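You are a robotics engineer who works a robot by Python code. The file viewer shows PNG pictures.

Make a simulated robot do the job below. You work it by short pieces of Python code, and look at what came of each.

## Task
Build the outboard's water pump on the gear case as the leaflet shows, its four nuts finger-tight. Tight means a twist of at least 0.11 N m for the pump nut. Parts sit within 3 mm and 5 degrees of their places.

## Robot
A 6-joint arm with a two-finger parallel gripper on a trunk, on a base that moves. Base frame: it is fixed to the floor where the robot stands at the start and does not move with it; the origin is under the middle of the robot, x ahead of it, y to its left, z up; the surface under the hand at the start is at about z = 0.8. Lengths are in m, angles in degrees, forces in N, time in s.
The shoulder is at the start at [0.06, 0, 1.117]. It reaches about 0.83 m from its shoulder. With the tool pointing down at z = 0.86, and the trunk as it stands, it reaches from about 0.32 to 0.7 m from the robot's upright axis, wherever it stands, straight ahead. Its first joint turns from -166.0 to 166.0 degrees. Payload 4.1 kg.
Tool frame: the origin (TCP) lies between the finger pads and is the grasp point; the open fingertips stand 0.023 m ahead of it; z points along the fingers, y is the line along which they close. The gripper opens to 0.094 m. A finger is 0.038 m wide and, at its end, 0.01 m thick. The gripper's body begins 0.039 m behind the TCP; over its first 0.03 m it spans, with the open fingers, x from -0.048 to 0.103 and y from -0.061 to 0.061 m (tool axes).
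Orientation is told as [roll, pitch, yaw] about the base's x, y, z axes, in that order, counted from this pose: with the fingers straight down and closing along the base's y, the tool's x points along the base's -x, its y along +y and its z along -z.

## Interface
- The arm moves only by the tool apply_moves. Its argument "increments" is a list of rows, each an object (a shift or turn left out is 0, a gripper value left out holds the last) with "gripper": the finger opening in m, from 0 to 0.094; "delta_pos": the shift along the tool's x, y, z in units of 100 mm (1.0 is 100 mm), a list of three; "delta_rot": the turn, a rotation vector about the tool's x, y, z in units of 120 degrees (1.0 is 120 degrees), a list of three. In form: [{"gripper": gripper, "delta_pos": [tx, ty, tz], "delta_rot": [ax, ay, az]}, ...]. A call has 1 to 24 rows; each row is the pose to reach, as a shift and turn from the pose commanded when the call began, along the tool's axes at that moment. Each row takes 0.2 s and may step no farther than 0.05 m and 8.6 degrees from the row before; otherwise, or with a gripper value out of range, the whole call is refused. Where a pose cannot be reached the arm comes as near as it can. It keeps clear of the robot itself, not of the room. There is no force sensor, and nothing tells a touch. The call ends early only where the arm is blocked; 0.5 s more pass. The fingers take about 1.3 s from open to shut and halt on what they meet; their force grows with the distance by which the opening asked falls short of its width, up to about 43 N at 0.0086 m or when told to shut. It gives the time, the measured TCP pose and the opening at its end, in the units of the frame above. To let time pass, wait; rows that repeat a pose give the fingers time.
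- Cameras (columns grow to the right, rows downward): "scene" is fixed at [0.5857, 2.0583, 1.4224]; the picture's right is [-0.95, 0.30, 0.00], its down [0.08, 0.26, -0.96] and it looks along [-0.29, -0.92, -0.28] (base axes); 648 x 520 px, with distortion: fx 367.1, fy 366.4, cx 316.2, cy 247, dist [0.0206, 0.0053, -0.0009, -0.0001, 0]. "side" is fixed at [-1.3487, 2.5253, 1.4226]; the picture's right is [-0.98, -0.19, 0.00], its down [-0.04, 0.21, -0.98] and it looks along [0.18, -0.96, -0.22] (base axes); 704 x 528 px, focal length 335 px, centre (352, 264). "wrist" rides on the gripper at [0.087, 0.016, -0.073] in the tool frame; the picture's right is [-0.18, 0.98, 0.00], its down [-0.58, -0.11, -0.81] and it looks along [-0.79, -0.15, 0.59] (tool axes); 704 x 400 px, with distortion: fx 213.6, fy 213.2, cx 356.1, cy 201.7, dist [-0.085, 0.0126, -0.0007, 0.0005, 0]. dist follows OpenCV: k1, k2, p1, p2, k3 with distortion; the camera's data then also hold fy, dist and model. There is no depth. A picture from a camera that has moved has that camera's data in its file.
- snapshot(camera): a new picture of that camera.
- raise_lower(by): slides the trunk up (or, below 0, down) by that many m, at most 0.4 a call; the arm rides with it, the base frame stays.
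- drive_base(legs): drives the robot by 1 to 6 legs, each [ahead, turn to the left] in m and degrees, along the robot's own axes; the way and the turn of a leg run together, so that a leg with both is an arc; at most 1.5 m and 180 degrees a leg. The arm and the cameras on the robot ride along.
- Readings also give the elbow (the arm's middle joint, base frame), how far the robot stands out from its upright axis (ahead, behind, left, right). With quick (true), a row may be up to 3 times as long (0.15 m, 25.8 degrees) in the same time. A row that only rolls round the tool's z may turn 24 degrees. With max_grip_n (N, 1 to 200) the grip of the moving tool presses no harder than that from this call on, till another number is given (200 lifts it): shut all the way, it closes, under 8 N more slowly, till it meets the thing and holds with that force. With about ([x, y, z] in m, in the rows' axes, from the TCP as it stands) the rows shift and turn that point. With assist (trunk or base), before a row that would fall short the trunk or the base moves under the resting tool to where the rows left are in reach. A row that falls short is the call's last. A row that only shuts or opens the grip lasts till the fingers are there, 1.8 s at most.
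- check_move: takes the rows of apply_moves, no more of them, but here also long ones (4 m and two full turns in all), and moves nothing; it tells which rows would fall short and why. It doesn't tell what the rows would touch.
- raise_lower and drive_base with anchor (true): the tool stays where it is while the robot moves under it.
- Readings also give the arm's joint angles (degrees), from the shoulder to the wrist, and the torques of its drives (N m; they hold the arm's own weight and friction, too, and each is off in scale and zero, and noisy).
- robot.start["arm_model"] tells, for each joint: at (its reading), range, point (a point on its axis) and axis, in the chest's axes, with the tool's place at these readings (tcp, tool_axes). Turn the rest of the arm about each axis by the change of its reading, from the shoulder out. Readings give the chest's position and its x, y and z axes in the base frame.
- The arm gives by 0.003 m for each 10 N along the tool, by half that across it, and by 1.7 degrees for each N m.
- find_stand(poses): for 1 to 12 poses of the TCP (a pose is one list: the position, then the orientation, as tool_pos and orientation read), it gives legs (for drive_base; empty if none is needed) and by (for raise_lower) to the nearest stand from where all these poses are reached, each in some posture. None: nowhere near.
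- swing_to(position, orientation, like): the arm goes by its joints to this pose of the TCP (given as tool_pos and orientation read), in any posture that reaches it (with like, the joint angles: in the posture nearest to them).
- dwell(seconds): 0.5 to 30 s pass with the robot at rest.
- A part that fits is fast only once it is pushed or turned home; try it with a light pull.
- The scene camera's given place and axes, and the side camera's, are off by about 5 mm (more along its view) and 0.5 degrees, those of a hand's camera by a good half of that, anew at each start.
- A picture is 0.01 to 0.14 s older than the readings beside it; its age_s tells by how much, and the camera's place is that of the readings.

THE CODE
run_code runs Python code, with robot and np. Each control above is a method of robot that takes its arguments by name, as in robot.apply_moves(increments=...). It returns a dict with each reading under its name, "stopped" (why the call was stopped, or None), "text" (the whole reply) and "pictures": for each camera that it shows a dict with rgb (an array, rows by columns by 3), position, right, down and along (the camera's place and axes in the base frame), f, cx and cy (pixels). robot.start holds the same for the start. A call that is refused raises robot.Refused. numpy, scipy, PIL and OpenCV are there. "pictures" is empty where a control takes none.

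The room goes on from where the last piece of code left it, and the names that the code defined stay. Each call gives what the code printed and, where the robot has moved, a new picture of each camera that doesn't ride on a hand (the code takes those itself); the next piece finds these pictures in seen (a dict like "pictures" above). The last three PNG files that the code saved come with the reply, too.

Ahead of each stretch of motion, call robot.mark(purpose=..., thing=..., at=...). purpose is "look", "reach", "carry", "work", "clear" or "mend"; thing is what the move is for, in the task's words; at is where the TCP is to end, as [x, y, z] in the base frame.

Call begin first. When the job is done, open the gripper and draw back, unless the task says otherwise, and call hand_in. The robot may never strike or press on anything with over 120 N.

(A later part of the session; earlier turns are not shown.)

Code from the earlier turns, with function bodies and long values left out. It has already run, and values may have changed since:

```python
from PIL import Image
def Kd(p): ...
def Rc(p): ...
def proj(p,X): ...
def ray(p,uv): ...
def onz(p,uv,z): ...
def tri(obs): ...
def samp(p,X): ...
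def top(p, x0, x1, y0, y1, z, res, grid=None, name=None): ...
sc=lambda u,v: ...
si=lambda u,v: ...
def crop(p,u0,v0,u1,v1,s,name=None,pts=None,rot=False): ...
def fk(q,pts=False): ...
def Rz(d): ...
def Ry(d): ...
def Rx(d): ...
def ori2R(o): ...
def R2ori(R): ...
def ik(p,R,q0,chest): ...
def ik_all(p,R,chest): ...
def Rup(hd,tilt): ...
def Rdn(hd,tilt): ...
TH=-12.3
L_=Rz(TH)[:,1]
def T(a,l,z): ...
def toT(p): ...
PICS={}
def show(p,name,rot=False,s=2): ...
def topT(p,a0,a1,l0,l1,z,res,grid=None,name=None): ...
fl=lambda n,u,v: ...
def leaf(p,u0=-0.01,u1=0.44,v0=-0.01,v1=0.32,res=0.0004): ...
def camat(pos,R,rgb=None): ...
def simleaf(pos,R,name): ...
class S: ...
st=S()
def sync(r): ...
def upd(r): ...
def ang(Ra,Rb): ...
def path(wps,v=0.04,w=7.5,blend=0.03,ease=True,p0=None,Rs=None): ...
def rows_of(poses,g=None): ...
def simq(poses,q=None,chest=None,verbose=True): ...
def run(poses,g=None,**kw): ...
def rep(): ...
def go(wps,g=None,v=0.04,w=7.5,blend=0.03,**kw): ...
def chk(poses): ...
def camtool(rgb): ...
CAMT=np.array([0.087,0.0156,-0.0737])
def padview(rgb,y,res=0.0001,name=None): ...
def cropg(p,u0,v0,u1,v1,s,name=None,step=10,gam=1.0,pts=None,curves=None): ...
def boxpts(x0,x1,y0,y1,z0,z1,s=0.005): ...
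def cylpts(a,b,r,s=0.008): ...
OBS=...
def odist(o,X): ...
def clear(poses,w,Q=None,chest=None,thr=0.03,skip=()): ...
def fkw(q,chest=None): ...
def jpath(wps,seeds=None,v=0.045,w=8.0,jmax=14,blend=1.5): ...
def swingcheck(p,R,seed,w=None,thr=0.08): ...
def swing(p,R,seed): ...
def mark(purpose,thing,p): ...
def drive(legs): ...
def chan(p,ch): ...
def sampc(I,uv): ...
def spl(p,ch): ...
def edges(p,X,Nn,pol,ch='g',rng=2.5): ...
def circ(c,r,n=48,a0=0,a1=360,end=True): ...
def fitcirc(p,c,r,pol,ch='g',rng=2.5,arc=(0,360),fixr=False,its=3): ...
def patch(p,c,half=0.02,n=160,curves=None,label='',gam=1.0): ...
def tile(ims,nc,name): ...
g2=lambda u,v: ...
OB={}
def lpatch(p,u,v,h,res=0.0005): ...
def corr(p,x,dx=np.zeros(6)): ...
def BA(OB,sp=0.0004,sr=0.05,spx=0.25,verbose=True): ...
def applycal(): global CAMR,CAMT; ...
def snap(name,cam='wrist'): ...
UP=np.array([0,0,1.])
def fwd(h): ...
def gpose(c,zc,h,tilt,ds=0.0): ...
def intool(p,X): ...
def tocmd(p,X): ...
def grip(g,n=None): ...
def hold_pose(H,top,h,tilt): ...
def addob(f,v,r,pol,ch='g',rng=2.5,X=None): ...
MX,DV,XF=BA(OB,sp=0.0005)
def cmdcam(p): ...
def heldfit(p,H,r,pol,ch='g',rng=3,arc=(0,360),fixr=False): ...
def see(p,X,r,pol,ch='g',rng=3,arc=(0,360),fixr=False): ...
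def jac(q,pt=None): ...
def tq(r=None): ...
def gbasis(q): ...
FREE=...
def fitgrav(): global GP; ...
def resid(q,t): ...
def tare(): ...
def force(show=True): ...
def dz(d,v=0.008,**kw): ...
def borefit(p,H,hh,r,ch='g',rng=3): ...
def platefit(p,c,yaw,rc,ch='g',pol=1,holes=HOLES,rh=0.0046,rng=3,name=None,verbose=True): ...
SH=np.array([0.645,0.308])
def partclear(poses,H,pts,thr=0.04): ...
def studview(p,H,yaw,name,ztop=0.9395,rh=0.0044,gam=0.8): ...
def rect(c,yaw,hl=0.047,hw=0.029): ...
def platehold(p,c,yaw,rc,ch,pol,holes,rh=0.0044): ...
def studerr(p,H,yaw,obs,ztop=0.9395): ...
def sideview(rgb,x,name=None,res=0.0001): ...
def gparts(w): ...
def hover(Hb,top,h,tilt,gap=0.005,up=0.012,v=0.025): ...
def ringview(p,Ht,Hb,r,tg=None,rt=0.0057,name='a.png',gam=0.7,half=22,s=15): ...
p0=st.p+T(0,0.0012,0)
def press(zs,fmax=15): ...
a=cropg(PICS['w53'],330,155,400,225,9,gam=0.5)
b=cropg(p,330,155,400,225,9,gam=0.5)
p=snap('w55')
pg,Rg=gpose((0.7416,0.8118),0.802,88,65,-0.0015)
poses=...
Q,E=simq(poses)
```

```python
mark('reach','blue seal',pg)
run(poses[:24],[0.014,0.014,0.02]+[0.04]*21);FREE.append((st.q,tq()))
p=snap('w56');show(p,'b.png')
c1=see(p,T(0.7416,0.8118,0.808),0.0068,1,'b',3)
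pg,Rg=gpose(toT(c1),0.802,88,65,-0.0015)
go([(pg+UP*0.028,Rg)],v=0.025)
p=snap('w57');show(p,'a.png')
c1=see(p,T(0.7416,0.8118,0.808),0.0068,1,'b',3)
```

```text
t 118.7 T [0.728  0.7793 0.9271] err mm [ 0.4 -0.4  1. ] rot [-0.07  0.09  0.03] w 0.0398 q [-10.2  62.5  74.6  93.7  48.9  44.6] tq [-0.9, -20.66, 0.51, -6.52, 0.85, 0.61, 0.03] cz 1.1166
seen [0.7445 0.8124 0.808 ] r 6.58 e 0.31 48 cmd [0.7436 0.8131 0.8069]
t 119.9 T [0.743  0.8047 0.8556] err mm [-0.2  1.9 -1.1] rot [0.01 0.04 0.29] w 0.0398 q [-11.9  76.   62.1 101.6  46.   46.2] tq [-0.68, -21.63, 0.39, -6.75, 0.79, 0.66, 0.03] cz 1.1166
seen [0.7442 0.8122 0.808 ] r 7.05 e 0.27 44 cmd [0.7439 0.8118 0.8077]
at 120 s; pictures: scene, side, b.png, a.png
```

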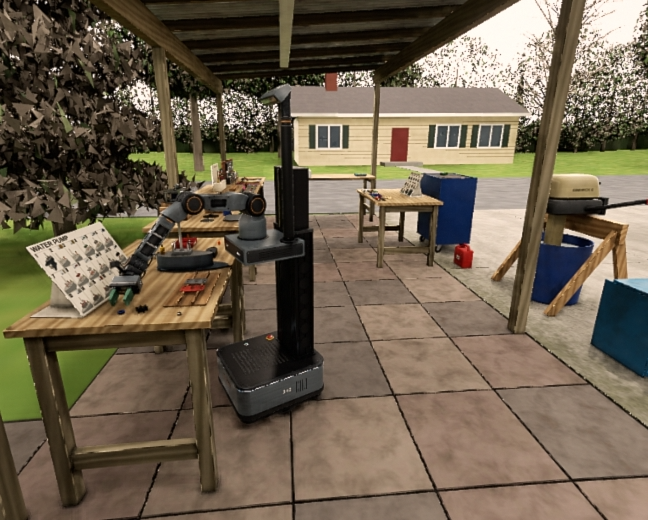

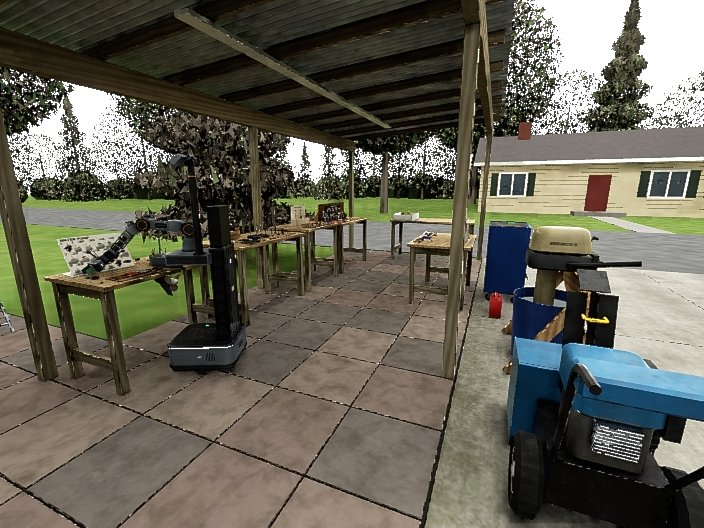

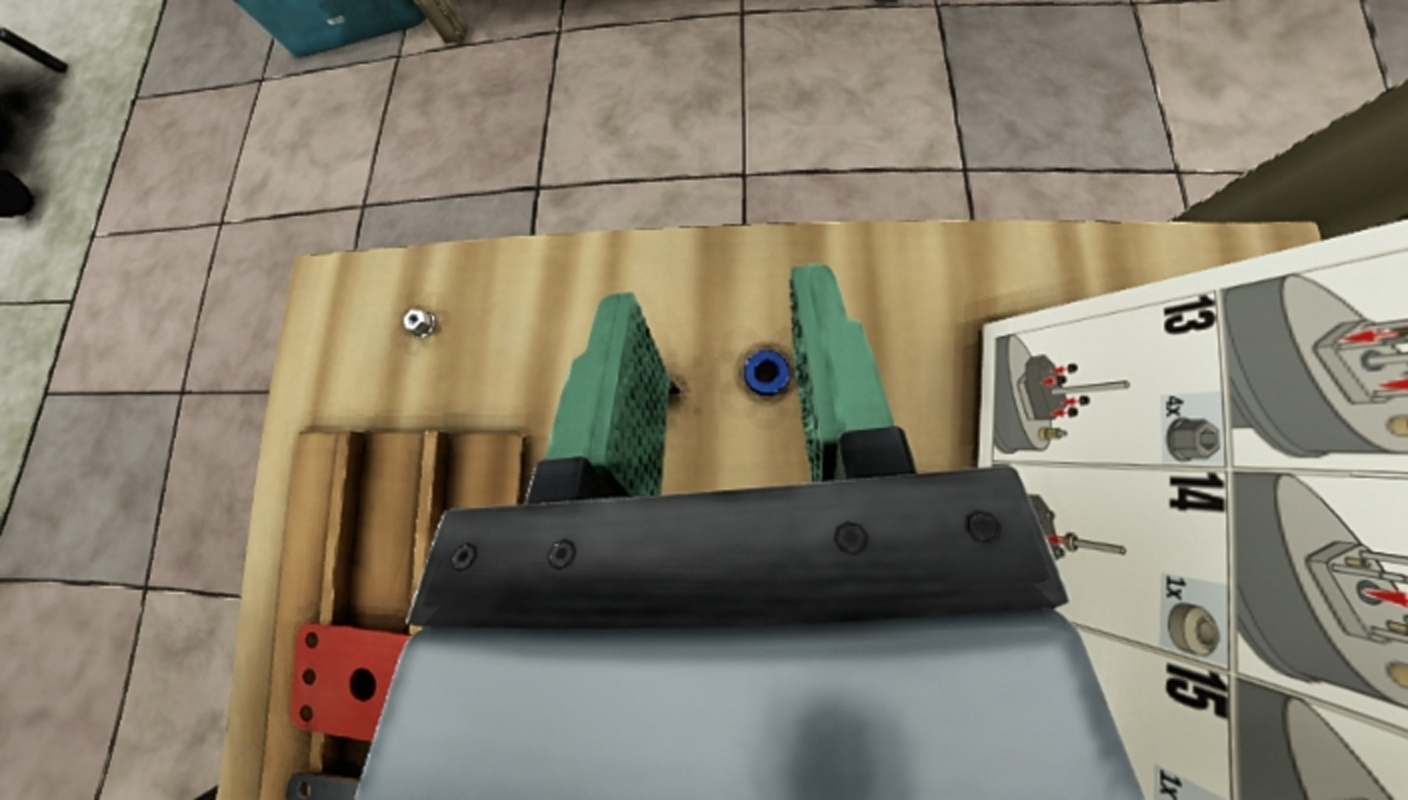

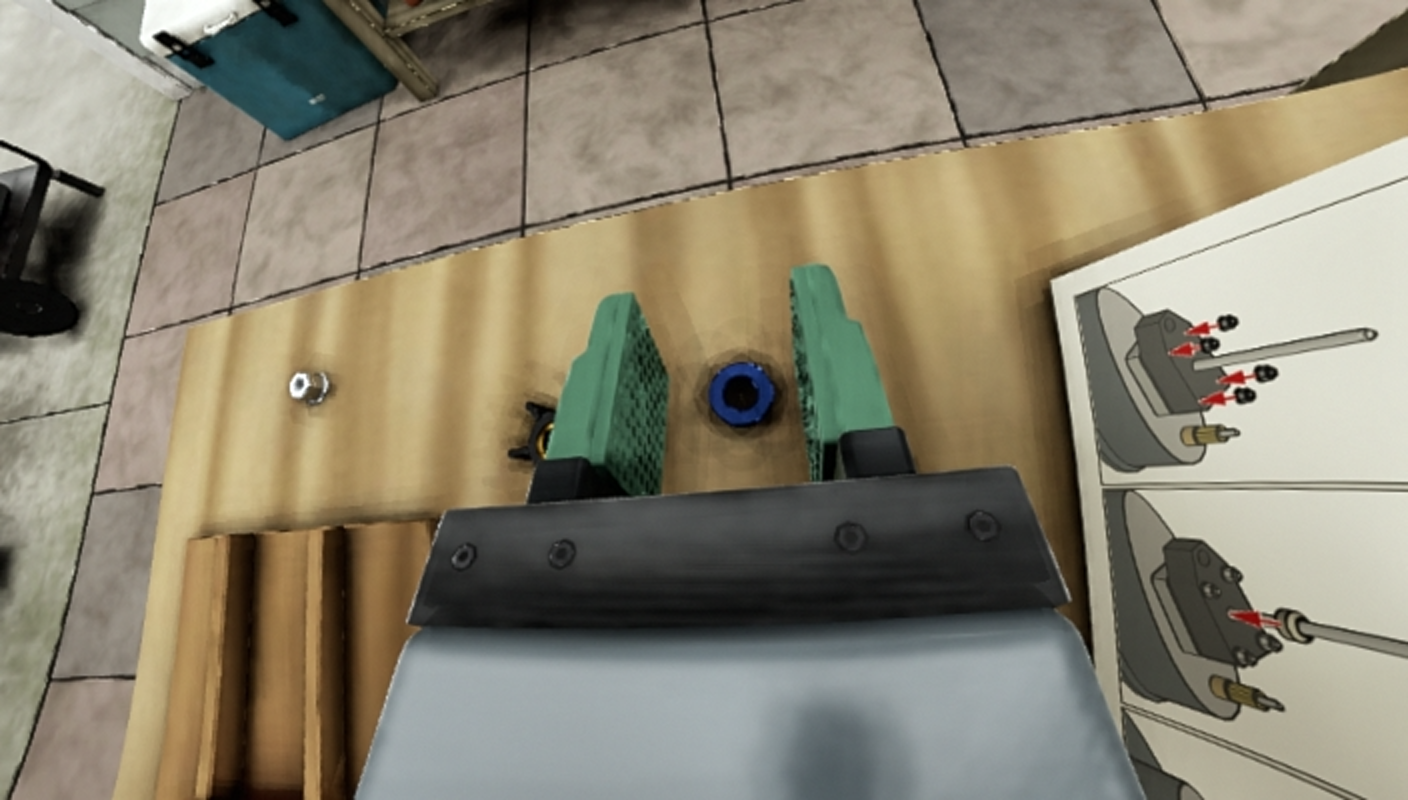

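```python
pg,Rg=gpose(toT(c1),0.8022,88,65,-0.002)
go([(pg,Rg)],v=0.014);force()
grip(0.0,20)
p=snap('w58');cropg(p,320,140,430,245,6,'a.png',gam=0.7)
cc,rr,e,n=fitcirc(p,T(0.7442,0.8122,0.808),0.0068,1,'b',3);HS=intool(p,cc);print(toT(cc),rr,e,HS,st.R@HS@fwd(88),(st.R@HS)[2])
p1,R1=hold_pose(HS,T(0.6445,0.308,1.066+0.008+0.005),90,65)
wps=[(st.p+UP*0.06,st.R),(T(0.70,0.70,1.05),R1),(T(0.66,0.55,1.15),R1),(T(0.645,0.34,1.145),R1),(p1+UP*0.018,R1),(p1,R1)]
poses=path(wps,v=0.045,blend=0.02);Q,E=simq(poses);clear(poses,0.024,Q,thr=0.05);chk(poses)
```

```text
t 120.8 T [0.7405 0.8008 0.8288] err mm [-3.1 -1.  -0.1] rot [ 0.08 -0.11  0.22] w 0.0398 q [-11.8  80.2  58.9 102.5  46.2  44.7] tq [-0.39, -20.72, 0.42, -6.92, 0.7, 0.72, 0.09] cz 1.1166
   force on tool (a,l,z) [-0.3  0.   0.5] res [ 0.22  0.6  -0.1  -0.01 -0.08  0.01]
t 122.3 T [0.7409 0.8004 0.8283] err mm [-2.7 -1.5 -0.6] rot [-0.02 -0.08  0.22] w 0.0228 q [-11.7  80.3  58.8 102.4  46.2  44.7] tq [-0.54, -21.41, 0.39, -6.47, 0.74, 0.8, 0.04] cz 1.1166
[0.743  0.8127 0.808 ] 0.007002670612215919 0.3997238727876399 [-0.0134 -0.0002  0.019 ] 0.011590905299207177 -0.020168312500952034
n 18 maxerr 0.0 maxstep [7. 8. 9. 4. 5. 4.] min [-12.  10.  62.  55.  46.  38.] max [ 50.  77. 122. 102.  88.  55.] end [ 50.  20. 118.  55.  87.  38.]
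clear: fing-shaft 9.3@17, fing-table 23.6@0, fing-imp 25.1@0, body-table 32.8@0, body-imp 35.6@0
every row is in reach
at 122 s; pictures: scene, side, a.png
```

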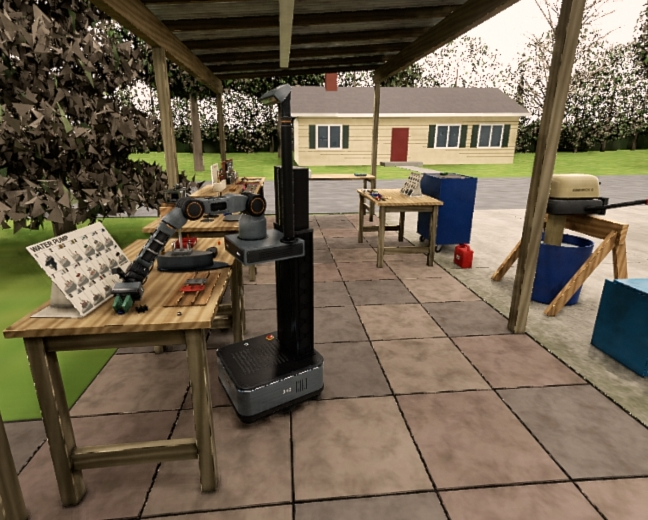

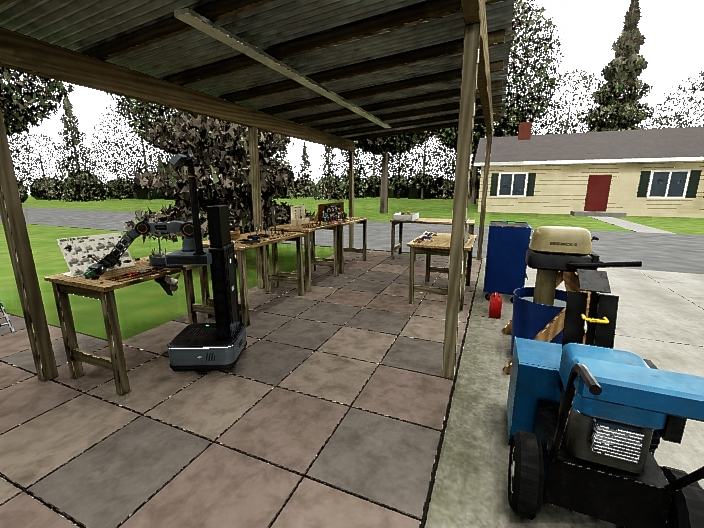

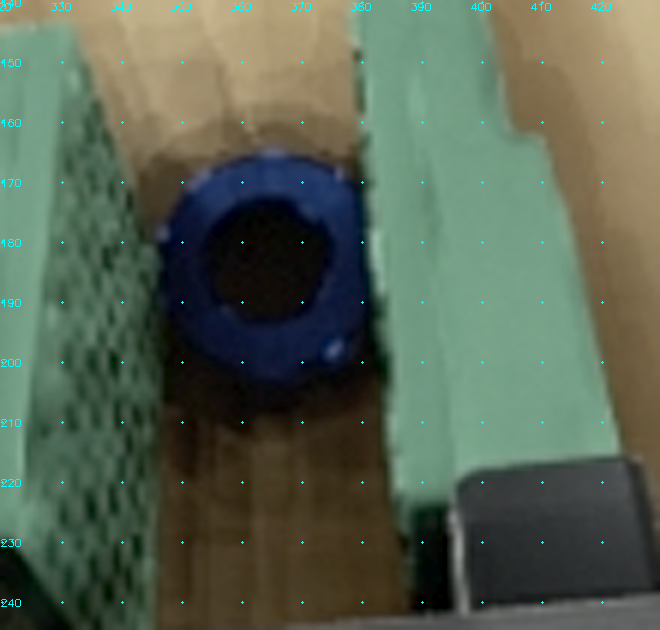

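```python
mark('carry','blue seal',hold_pose(HS,T(*SH,0.90),90,65)[0])
run(poses);FREE.append((st.q,tq()));tare()
p=snap('w59')
Ht=HS.copy();Hb=HS-st.R.T@UP*0.008
tg=see(p,T(0.6445,0.308,1.066),0.0044,0,'g',2.5);print(toT(tg-(st.p+st.R@Hb))*1000)
ringview(p,Ht,Hb,0.0068,tg,0.0044)
```

```text
t 126.4 T [0.6443 0.2949 1.0969] err mm [-0.5 -1.5 -2.3] rot [ 0.09 -0.06  0.01] w 0.0228 q [ 50.6  19.9 118.1  55.3  86.8  37.3] tq [-0.72, -11.73, 0.4, -5.79, 0.71, 0.8, 0.13] cz 1.1166
seen [0.6444 0.3079 1.066 ] r 6.04 e 0.21 29 cmd [0.6446 0.3098 1.0678]
[ 0.1309  1.8042 -3.2094]
at 126 s; pictures: scene, side, a.png
```

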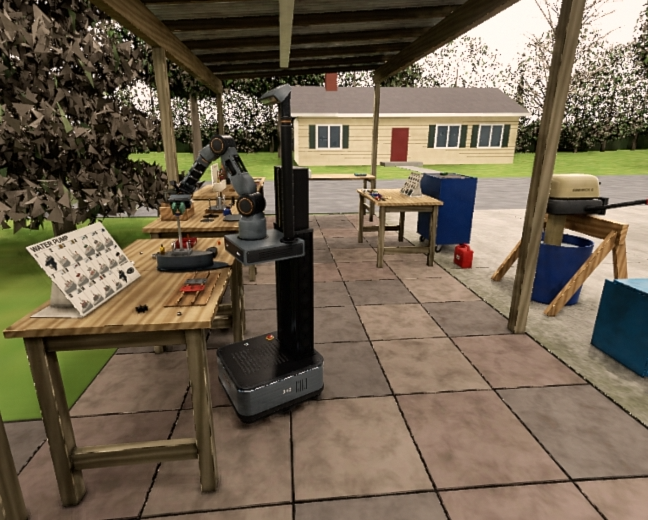

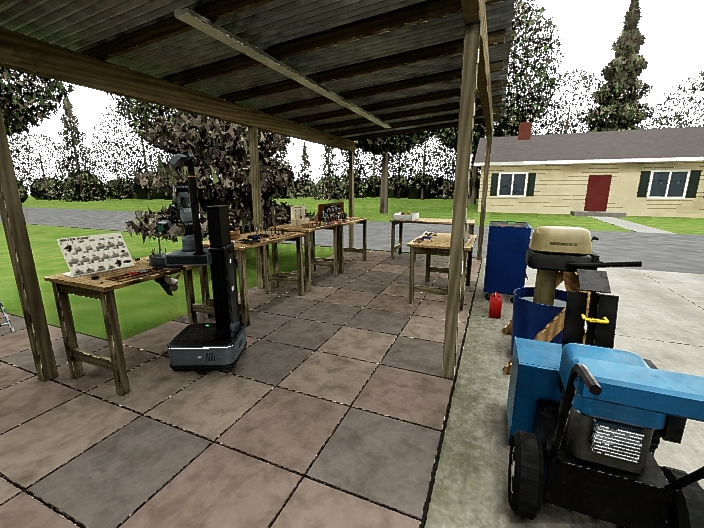

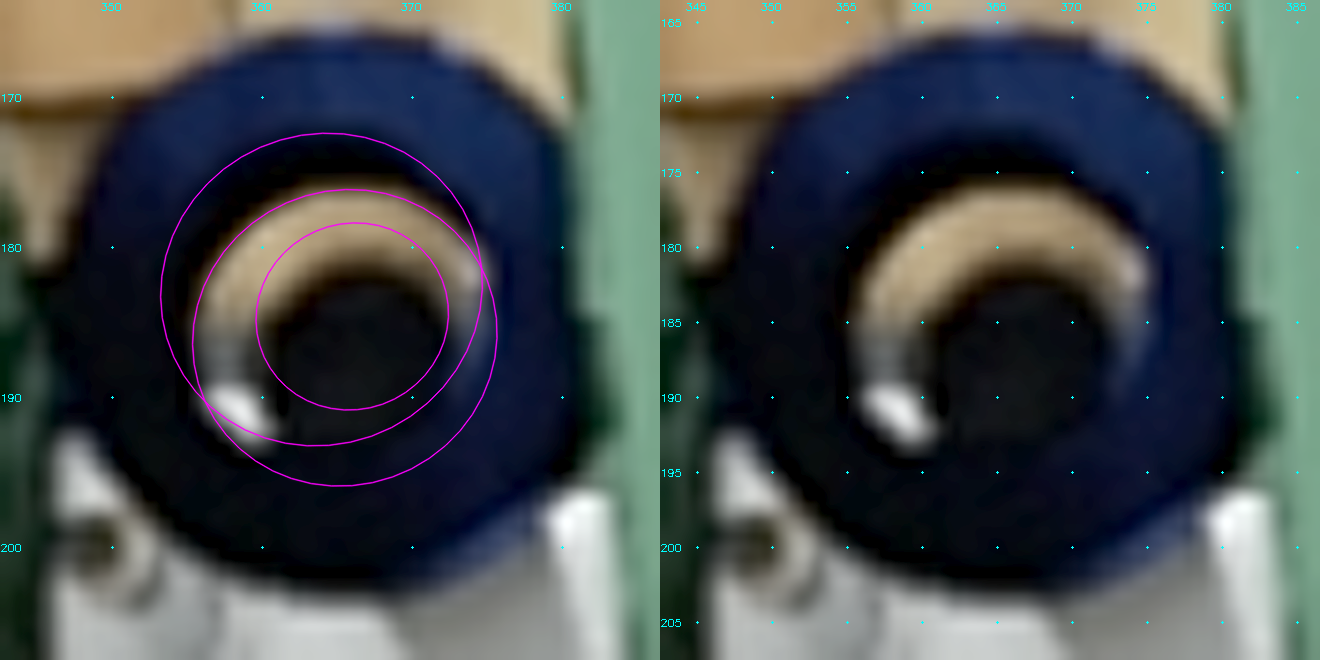

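```python
tg=see(p,onz(p,[366.5,187.8],1.066),0.0044,1,'g',1.5,(0,200),True);d=tg-(st.p+st.R@Hb);print(toT(d)*1000);d[2]=0
assert np.linalg.norm(d)<0.002
run([(st.p+d-UP*z,st.R) for z in (0.001,0.004,0.008,0.013,0.021,0.032)]);F=force()
p=snap('w60');ringview(p,Ht,Hb,0.0068,half=30,s=11)
```

```text
seen [0.6442 0.3064 1.066 ] r 4.4 e 0.36 45 cmd [0.6445 0.3083 1.0678]
[-0.0023  0.288  -3.2088]
t 127.9 T [0.6439 0.2964 1.0672] err mm [-0.8 -0.3  0. ] rot [ 0.09 -0.06  0.01] w 0.0228 q [ 50.5  23.8 118.9  55.6  84.1  33.4] tq [-0.63, -11.9, 0.5, -5.24, 0.66, 0.86, 0.1] cz 1.1166
   force on tool (a,l,z) [ 0.  0. -0.] res [ 0.09  0.37  0.1   0.01  0.02 -0.03]
at 128 s; pictures: scene, side, a.png
```

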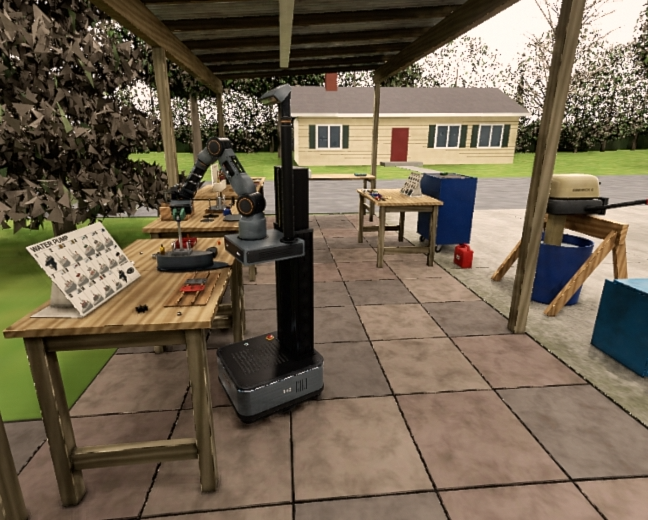

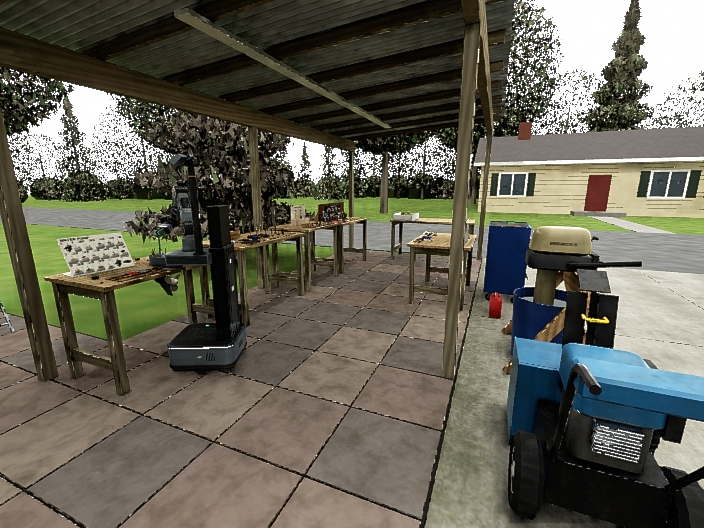

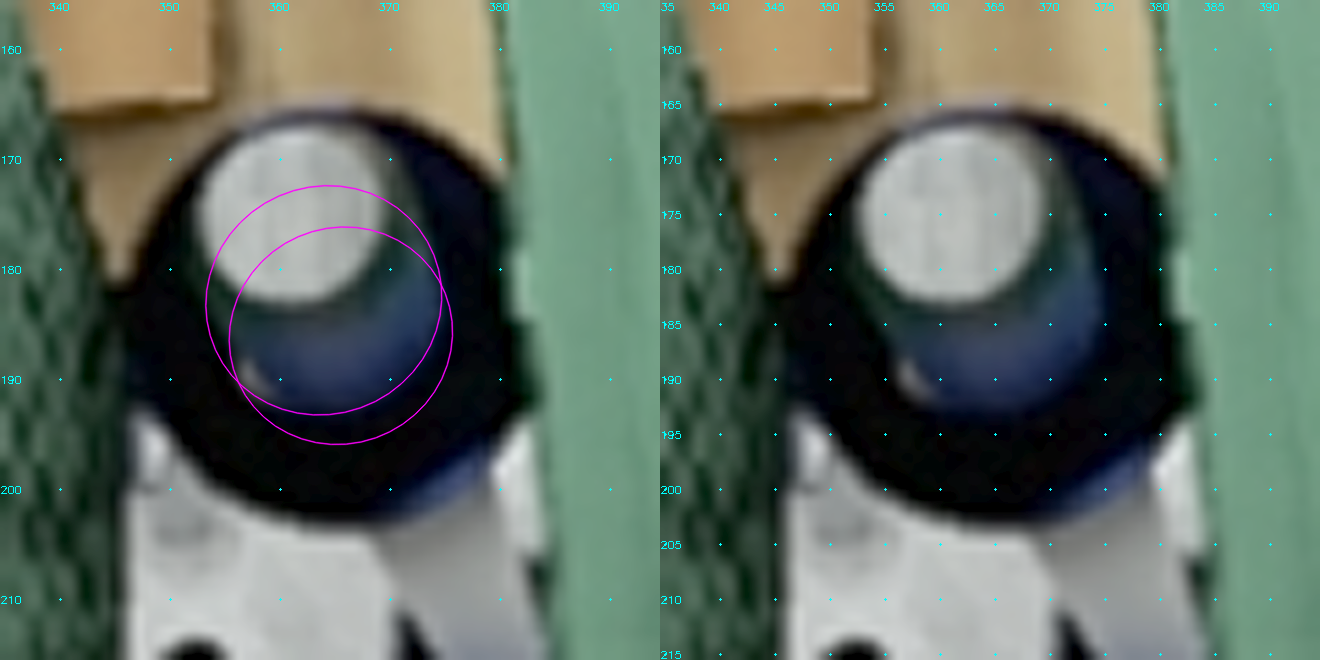

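```python
pe=st.p+T(0.0004,0,0);pe[2]=0.927
poses=path([(pe,st.R)],v=0.025)+[(pe-UP*0.003,st.R),(pe-UP*0.0055,st.R)]
Q,E=simq(poses);clear(poses,0.023,Q,thr=0.012)
run(poses);F=force()
p=snap('w61')
grip(0.029);force()
p=snap('w62')
a=cropg(PICS['w61'],330,150,400,220,9,gam=0.5);b=cropg(p,330,150,400,220,9,gam=0.5);Image.fromarray(np.hstack([a,b])).save('a.png');show(p,'b.png')
```

```text
n 9 maxerr 0.0 maxstep [0. 4. 1. 1. 2. 3.] min [ 50.  25. 115.  56.  74.  17.] max [ 50.  47. 119.  59.  83.  32.] end [ 50.  47. 115.  59.  74.  17.]
clear: fing-base 2.0@8, fing-shaft 6.0@0, fing-FR 6.7@8, fing-NR 6.9@5, fing-FL 10.1@7, fing-NL 10.3@6
t 129.9 T [0.6453 0.2963 0.9218] err mm [ 0.2 -0.4  0.3] rot [0.11 0.02 0.09] w 0.0228 q [ 50.4  46.8 114.8  58.8  73.9  17.4] tq [-0.47, -14.2, 0.35, -4.11, 0.59, 0.71, 0.1] cz 1.1166
   force on tool (a,l,z) [-1.8  0.6  1. ] res [ 0.25  0.81 -0.89  0.24 -0.27 -0.03]
t 130.6 T [0.6453 0.2961 0.9217] err mm [ 0.2 -0.6  0.2] rot [ 0.1  -0.02 -0.1 ] w 0.0289 q [ 50.4  46.8 114.8  58.8  73.8  17.4] tq [-0.53, -14.81, 0.41, -3.0, 0.44, 1.06, 0.08] cz 1.1166
   force on tool (a,l,z) [-0.1  0.  -0.5] res [ 0.19  0.2   0.22  0.09  0.08 -0.05]
at 131 s; pictures: scene, side, a.png, b.png
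```

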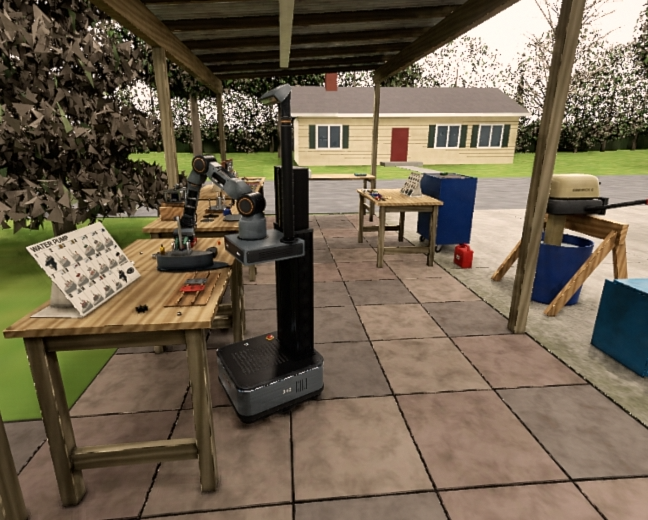

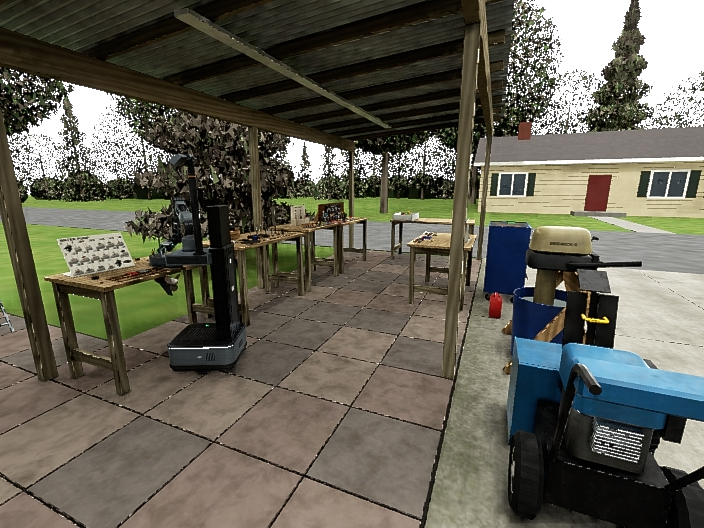

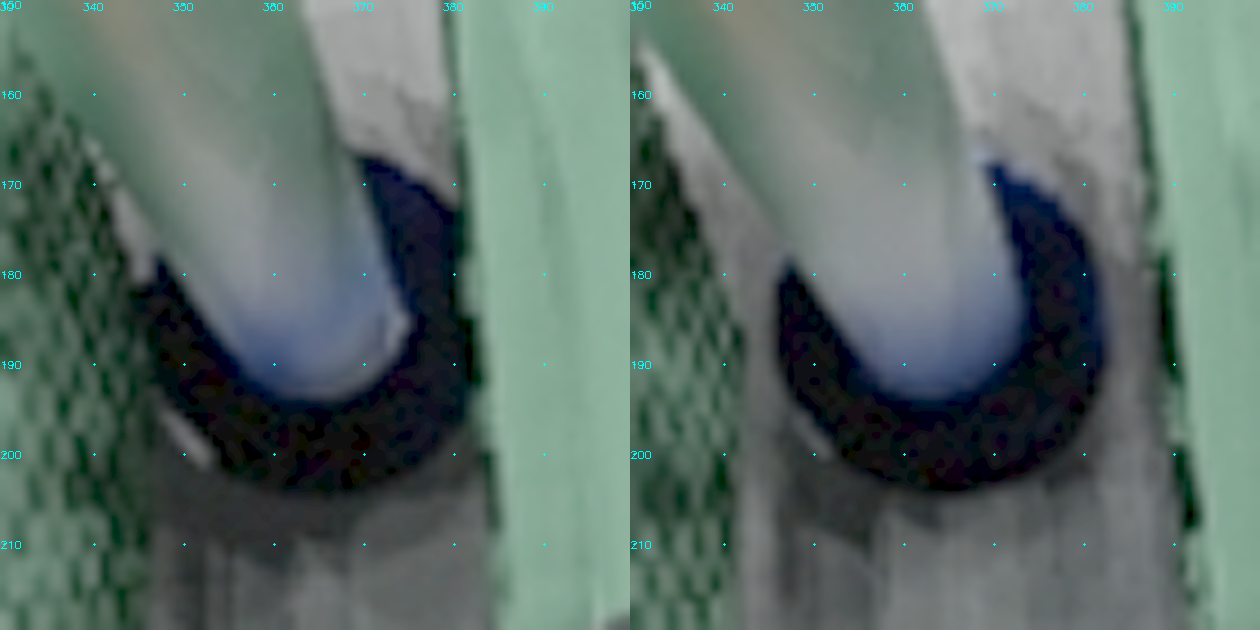

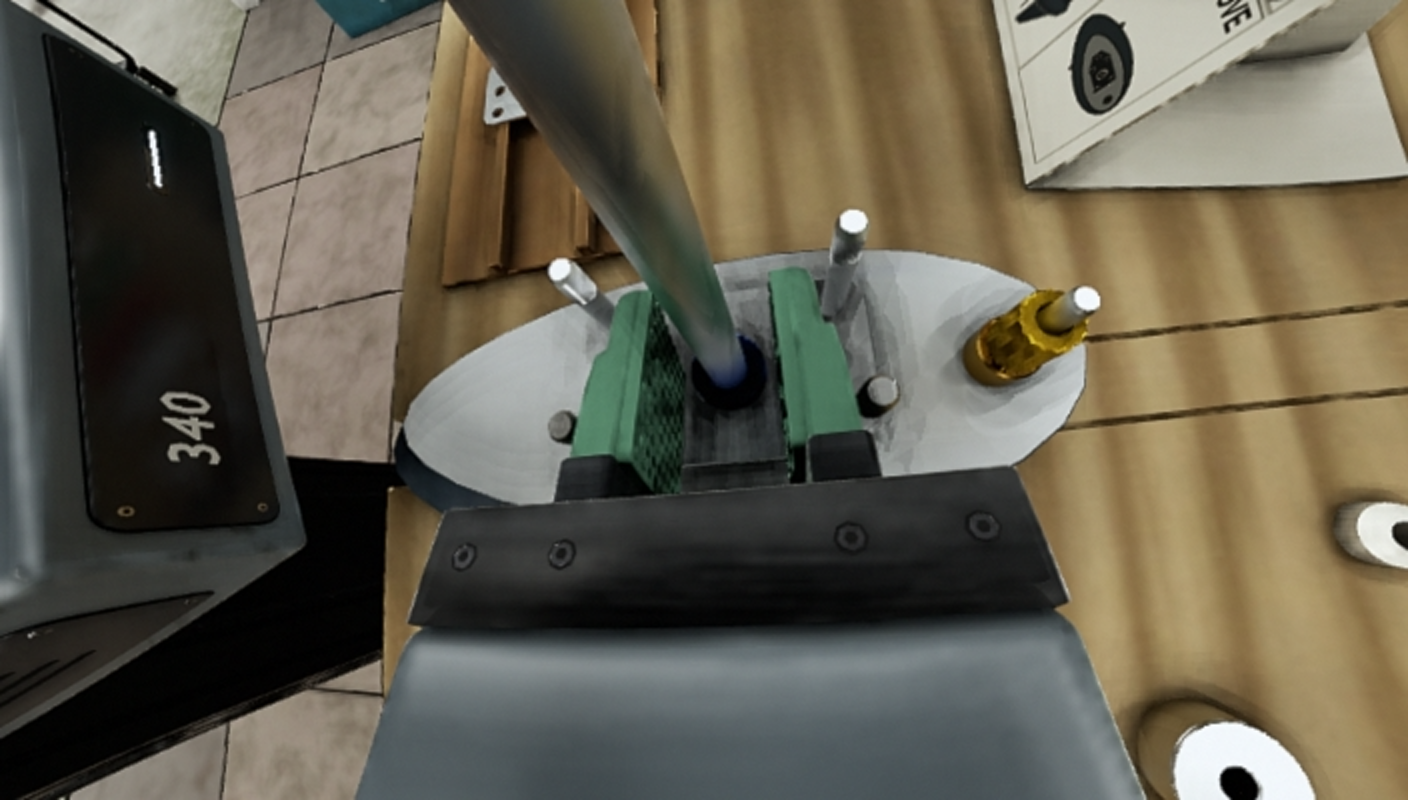

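```python
p0=st.p+T(-0.0005,0,0)
mark('work','blue seal',p0-UP*0.002)
run([(p0+UP*0.006,st.R),(p0+UP*0.011,st.R),(p0+UP*0.011,st.R)],[0.029,0.029,0.0135])
tare()
press([0.9235,0.9205,0.918],8)
p=snap('w63');cropg(p,330,150,400,220,9,'a.png',gam=0.5)
```

```text
t 132.5 T [0.6453 0.2957 0.9325] err mm [ 0.7 -1.  -0. ] rot [ 0.11  0.02 -0.01] w 0.0138 q [ 50.4  44.9 115.6  58.5  74.4  18.4] tq [-0.52, -13.93, 0.37, -3.41, 0.46, 1.05, 0.07] cz 1.1166
t 133.1 T [0.6447 0.2963 0.9239] err mm [ 0.  -0.4  0.4] rot [ 0.1  -0.02 -0.1 ] w 0.0138 q [ 50.4  46.5 115.   58.7  73.9  17.5] tq [-0.38, -14.41, 0.41, -3.35, 0.48, 1.02, 0.06] cz 1.1166
   force on tool (a,l,z) [-0.2  0.4 -0.1] res [ 0.14 -0.32 -0.06  0.04 -0.04 -0.01]
t 133.8 T [0.6441 0.2958 0.9209] err mm [-0.6 -0.9  0.4] rot [ 0.11  0.02 -0.01] w 0.0138 q [ 50.4  46.9 115.   58.9  73.7  17.1] tq [-0.28, -14.11, 0.37, -3.42, 0.35, 1.17, 0.09] cz 1.1166
   force on tool (a,l,z) [ 0.6  0.8 -0.8] res [ 0.24 -0.   -0.18 -0.09  0.11  0.02]
t 134.2 T [0.6449 0.297  0.9186] err mm [0.3 0.3 0.6] rot [ 0.11  0.02 -0.01] w 0.0138 q [ 50.4  47.2 114.8  58.9  73.6  17. ] tq [-0.25, -13.51, 0.33, -3.3, 0.32, 0.77, 0.08] cz 1.1166
   force on tool (a,l,z) [0.1 0.8 1.6] res [ 0.27  0.63 -0.07 -0.11 -0.29  0.01]
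at 134 s; pictures: scene, side, a.png
```

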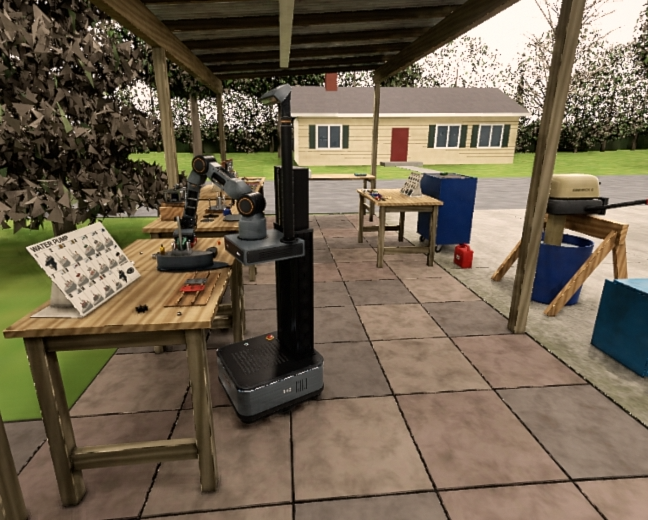

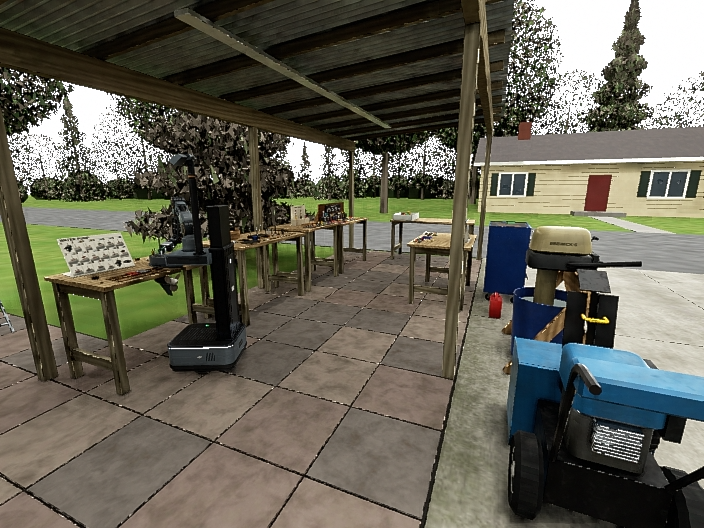

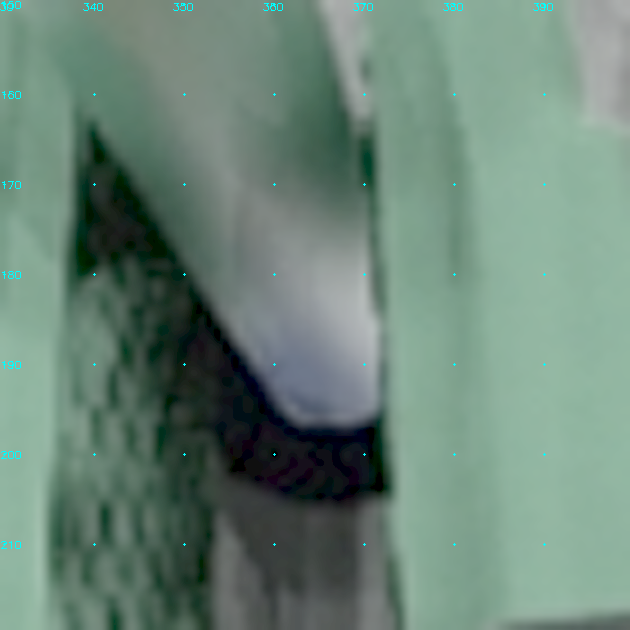

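```python
st.tare=np.zeros(6)
mark('clear','blue seal',st.p+T(0,-0.04,0.05))
go([(st.p+T(0,-0.004,0.014),st.R),(st.p+T(0,-0.04,0.05),st.R)],v=0.03,blend=0.005,g=[0.0135,0.0135,0.024,0.024,0.024][:len(path([(st.p+T(0,-0.004,0.014),st.R),(st.p+T(0,-0.04,0.05),st.R)],v=0.03))])
p=snap('w64');cropg(p,330,110,400,180,12,'b.png',gam=0.6,curves=[circ(T(*SH,z),0.012,40)[0] for z in (0.893,)])
pg,Rg=gpose((0.6735,0.158),0.8185,180,58,-0.001)
poses=path([(T(0.685,0.19,0.96),Rup(TH+140,60)),(pg+UP*0.07,Rg),(pg+UP*0.028,Rg)],v=0.035,w=8,blend=0.015);Q,E=simq(poses);clear(poses,0.026,Q,thr=0.04);clear([(pg,Rg)],0.026);chk(poses)
assert E.max()<1
mark('reach','dowel',pg)
run(poses,0.026);FREE.append((st.q,tq()))
p=snap('w65');show(p,'a.png');cropg(p,335,160,405,230,12,'c.png',gam=0.7,curves=[circ(T(0.6735,0.158,z),0.004)[0] for z in (0.813,0.829)])
```

```text
t 135.3 T [0.6455 0.2571 0.9675] err mm [ 0.9  0.4 -0.5] rot [ 0.09 -0.06 -0.19] w 0.0236 q [ 55.4  40.8 113.3  52.9  79.6  22.6] tq [-0.81, -13.7, 0.37, -4.22, 0.54, 1.04, 0.09] cz 1.1166
n 14 maxerr 0.0 maxstep [1. 3. 6. 6. 4. 5.] min [ 40.  42.  68. -13.  81. -10.] max [ 55.  70. 110.  50. 107.  23.] end [ 40.  70.  68. -13. 100. -10.]
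clear: fing-d1 19.4@13, fing-FR 20.1@0, fing-NR 24.2@0, fing-shaft 25.1@0, fing-d2 28.5@13
clear: fing-d1 9.7@0, fing-table 18.8@0, fing-d2 23.0@0
every row is in reach
t 138.5 T [0.6822 0.1574 0.8743] err mm [ 1.1 -0.6 -0.2] rot [ 0.17  0.27 -0.17] w 0.0265 q [ 40.2  70.   67.  -12.8 100.  -10.3] tq [-0.34, -19.85, 0.45, -4.97, -0.05, 0.95, 0.1] cz 1.1166
at 139 s; pictures: scene, side, b.png, a.png, c.png
```

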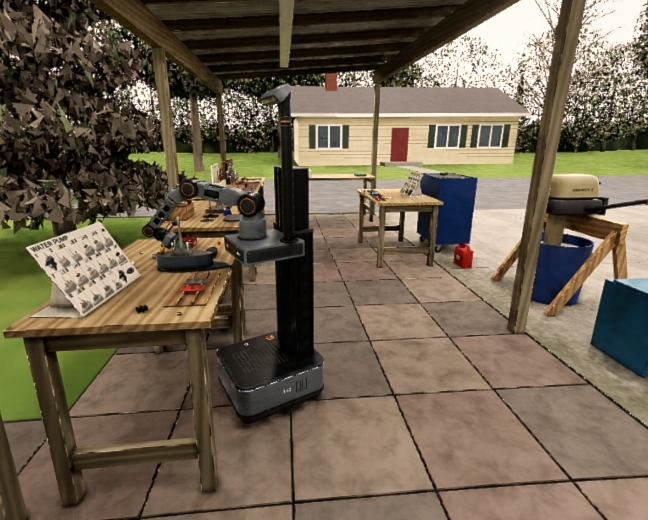

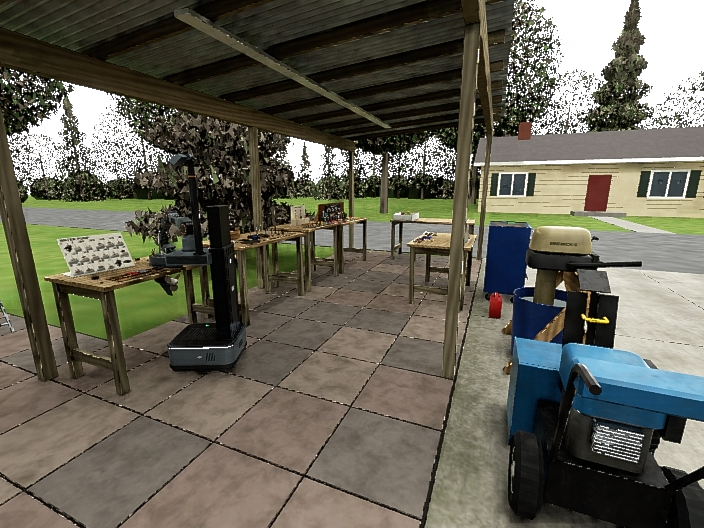

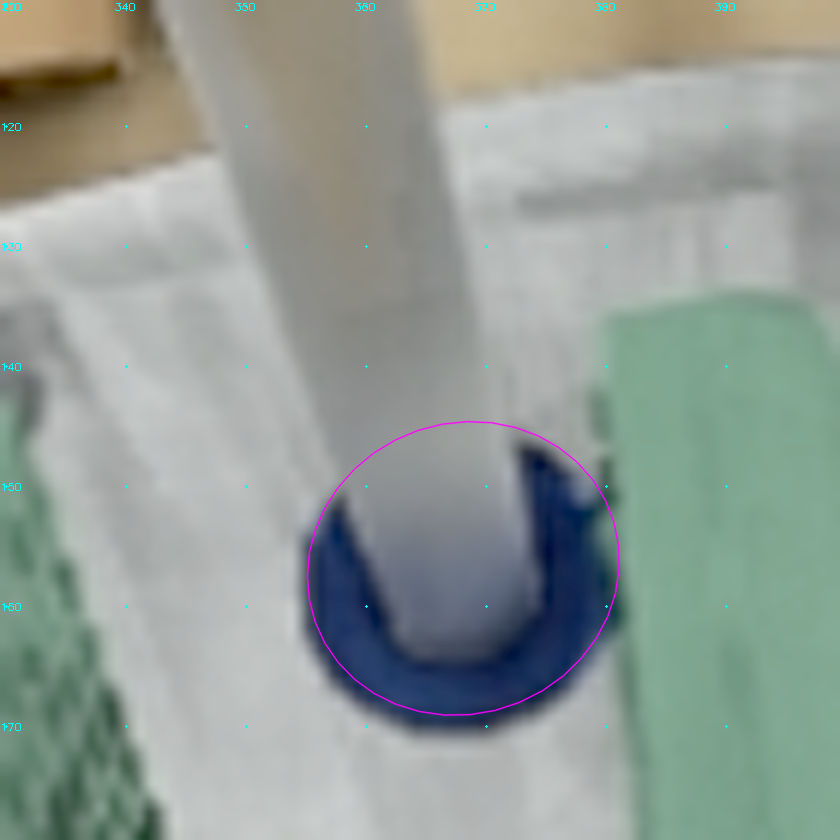

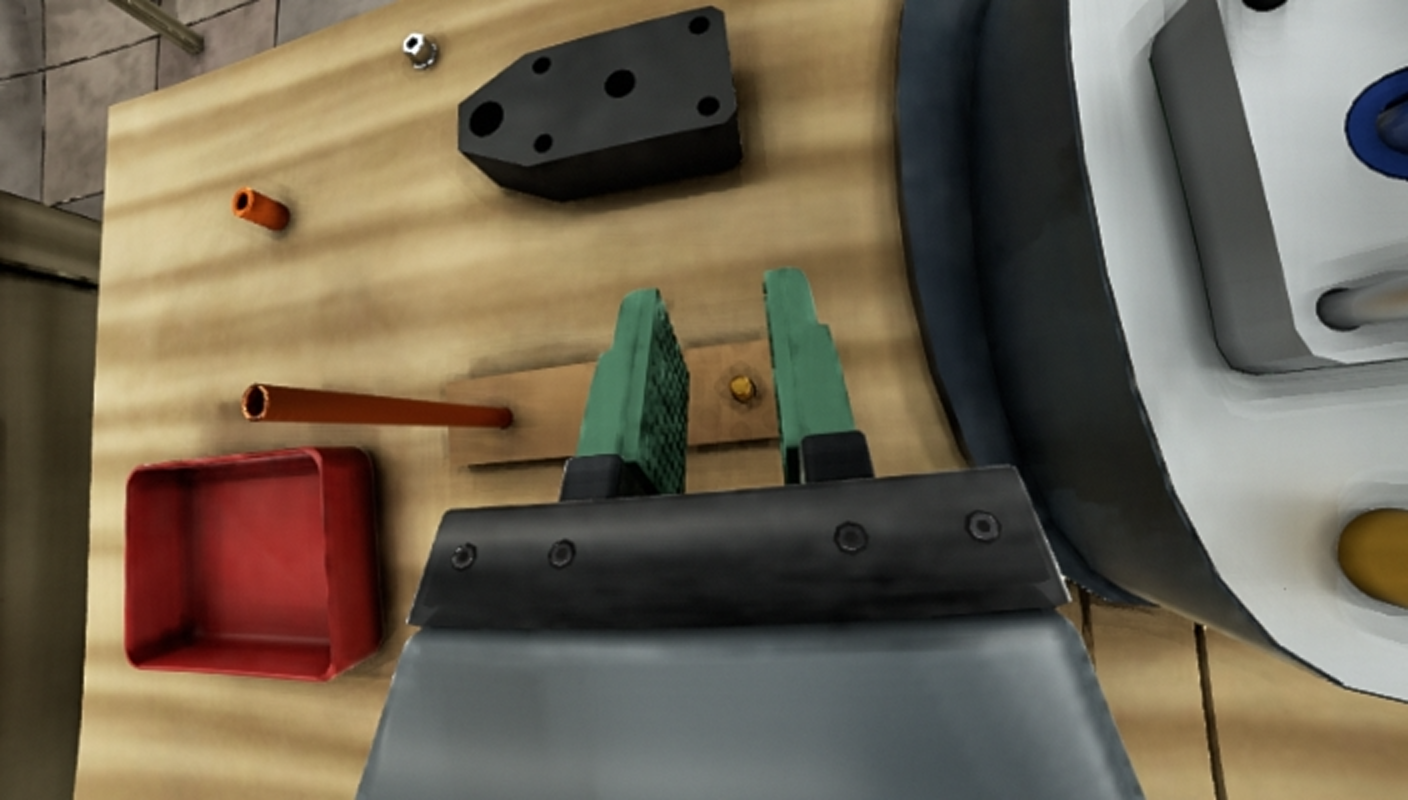

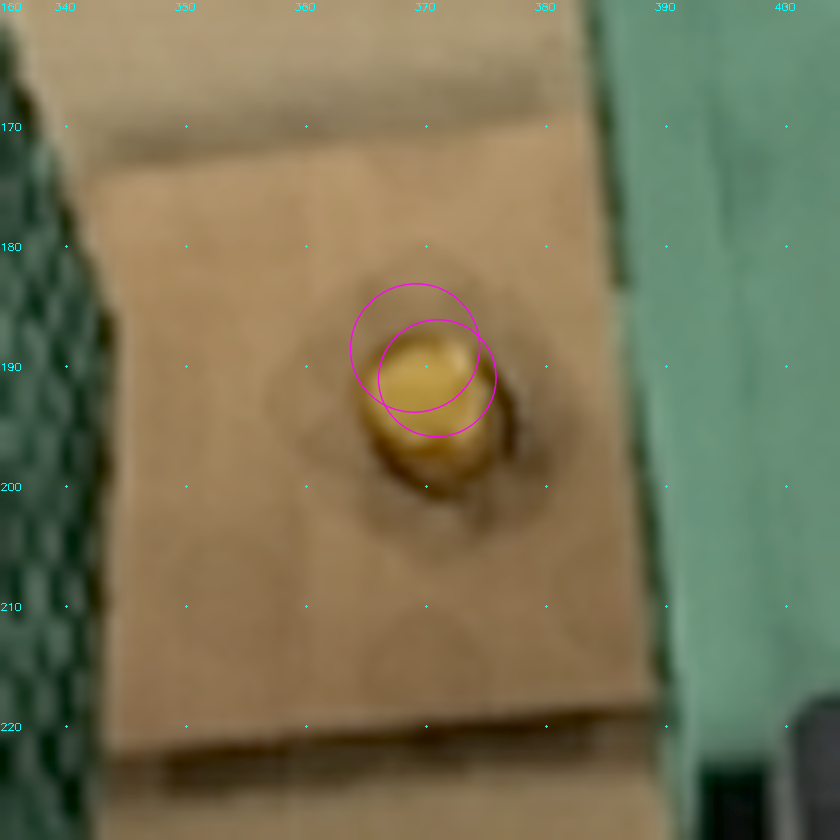

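```python
ims=[]
def tryob(f,vs,r,pol,ch='g',rng=3):
    for v in vs:
        p=PICS[v];cc,rr,e,n=fitcirc(p,XF[f],r,pol,ch,rng)
        ok=e<0.3 and n>40 and abs(rr-r)<0.001
        if ok: OB[(f,v)]=proj(p,cc)
        ims.append(patch(p,XF[f],0.016,130,[circ(cc,rr)[0]] if ok else [],'%s %s %s'%(f[:5],v,'' if ok else 'X'),gam=0.6))
tryob('houshole',['w17','w31','w34','w42','w43','w47','w50','w65'],0.0068,1,rng=4)
tryob('housout',['w17','w30','w31','w42','w43','w47','w65'],0.0088,1,rng=4)
tryob('cuphole',['w25','w29','w30','w31','w47','w50','w62'],0.0064,1)
tryob('ringhole',['w16','w25','w29','w30','w47','w50'],0.0063,1)
tryob('redhole',['w24','w25','w27','w35','w42','w56'],0.0086,1,'r')
tryob('wearhole',['w24','w25','w26','w27','w42'],0.0064,1)
tryob('orghole',['w30','w65'],0.0046,1,'r')
tile(ims,11,'a.png')
for k in [k for k in OB if k[0][:2]=='lf' and k[0] not in ('lf0','lf2','lf6','lf8','lf11','lf12')]: del OB[k]
MX,DV,XF=BA(OB,sp=0.0007,sr=0.06);applycal();print(CAMT)
```

```text
mount mm [-2.2407 -3.7056  3.8611] +- [0.2611 0.2859 0.5208] deg [ 0.2    -0.0195  0.0669] +- [0.0379 0.033  0.0374] rms 0.5890009097992825
w0 [0.15 0.54 1.38] [-0.008  0.018 -0.008] px 0.32
w1 [ 0.49 -0.14  0.05] [ 0.014  0.011 -0.006] px 0.08
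w16 [-0.66 -0.32 -0.26] [ 0.004 -0.021  0.017] px 0.06
w17 [-1.11  0.04 -0.12] [ 0.002 -0.018 -0.032] px 0.04
w2 [-0.44  0.59 -0.55] [ 0.008  0.057 -0.105] px 0.18
w24 [-0.04 -0.1  -0.08] [ 0.009 -0.001 -0.006] px 0.04
w25 [ 0.47  0.11 -0.25] [-0.01   0.022  0.024] px 0.07
w26 [-0.51  0.02 -0.04] [-0.001 -0.012  0.01 ] px 0.04
w27 [-0.42  0.11 -0.14] [-0.003 -0.007  0.004] px 0.02
w29 [-0.53 -0.56 -0.64] [-0.004 -0.073  0.035] px 0.11
w3 [-0.08  0.22 -0.18] [-0.025  0.012 -0.029] px 0.1
w30 [-0.14  0.47  1.02] [ 0.032 -0.011 -0.021] px 0.06
w31 [ 0.79 -0.24  0.43] [ 0.016  0.028 -0.028] px 0.05
w34 [ 1.1   0.04 -0.57] [-0.011  0.028 -0.017] px 0.06
w35 [0.17 0.29 0.38] [-0.015  0.007  0.001] px 0.04
w4 [ 0.11 -0.09 -0.44] [-0.062  0.042  0.039] px 0.11
w42 [ 0.5   0.02 -0.43] [-0.009  0.017 -0.019] px 0.09
w43 [0.24 0.11 0.34] [ 0.008  0.008 -0.008] px 0.06
w47 [ 0.21 -0.19  0.6 ] [0.028 0.033 0.012] px 0.1
w5 [-0.39 -1.3   0.24] [ 0.053 -0.028  0.004] px 0.1
w50 [0.28 0.02 0.02] [-0.     0.008 -0.016] px 0.04
w56 [-0.02  0.01  0.02] [-0.    -0.001  0.001] px 0.0
w6 [ 0.25 -0.31 -0.05] [ 0.007  0.005 -0.   ] px 0.03
w65 [-0.41  0.37  0.52] [-0.011 -0.016 -0.004] px 0.05
w7 [0.4  0.69 0.03] [-0.01   0.006  0.001] px 0.04
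w9 [-0.39 -0.67 -0.91] [-0.023 -0.055  0.048] px 0.12
FLt [0.6813 0.3287 0.9375] [0.45 0.35 0.79]
FRt [0.6816 0.2881 0.9388] [0.44 0.32 0.74]
NLt [0.6094 0.3284 0.9383] [0.43 0.34 0.66]
NRt [0.6098 0.2878 0.9372] [0.45 0.33 0.68]
basehole [0.5286 0.452  0.8338] [0.39 0.46 0.81]
bushhole [1.0295 0.1185 0.8135] [0.46 0.44 0.86]
cuphole [0.8313 0.1312 0.8192] [0.4  0.43 0.71]
greenhole [0.5187 0.7218 0.8199] [0.52 0.59 0.99]
houshole [0.5411 0.1216 0.8315] [0.31 0.31 0.56]
housout [0.5412 0.0576 0.8315] [0.33 0.34 0.56]
orghole [ 0.5352 -0.1135  0.8212] [0.43 0.59 0.66]
redhole [0.5246 0.6385 0.8202] [0.35 0.37 0.67]
ringhole [0.9303 0.2223 0.811 ] [0.49 0.39 0.76]
rodt [0.7385 0.3082 0.9226] [0.43 0.32 0.89]
shafttop [0.6448 0.3077 1.0637] [0.35 0.27 0.63]
shf [0.6446 0.3087 0.8758] [0.46 0.35 0.83]
wearhole [0.5271 0.5581 0.8206] [0.37 0.49 0.7 ]
yelhole [ 0.5471 -0.18    0.8224] [0.51 0.79 0.91]
[ 0.0869  0.0134 -0.0684]
at 139 s; pictures: a.png
```

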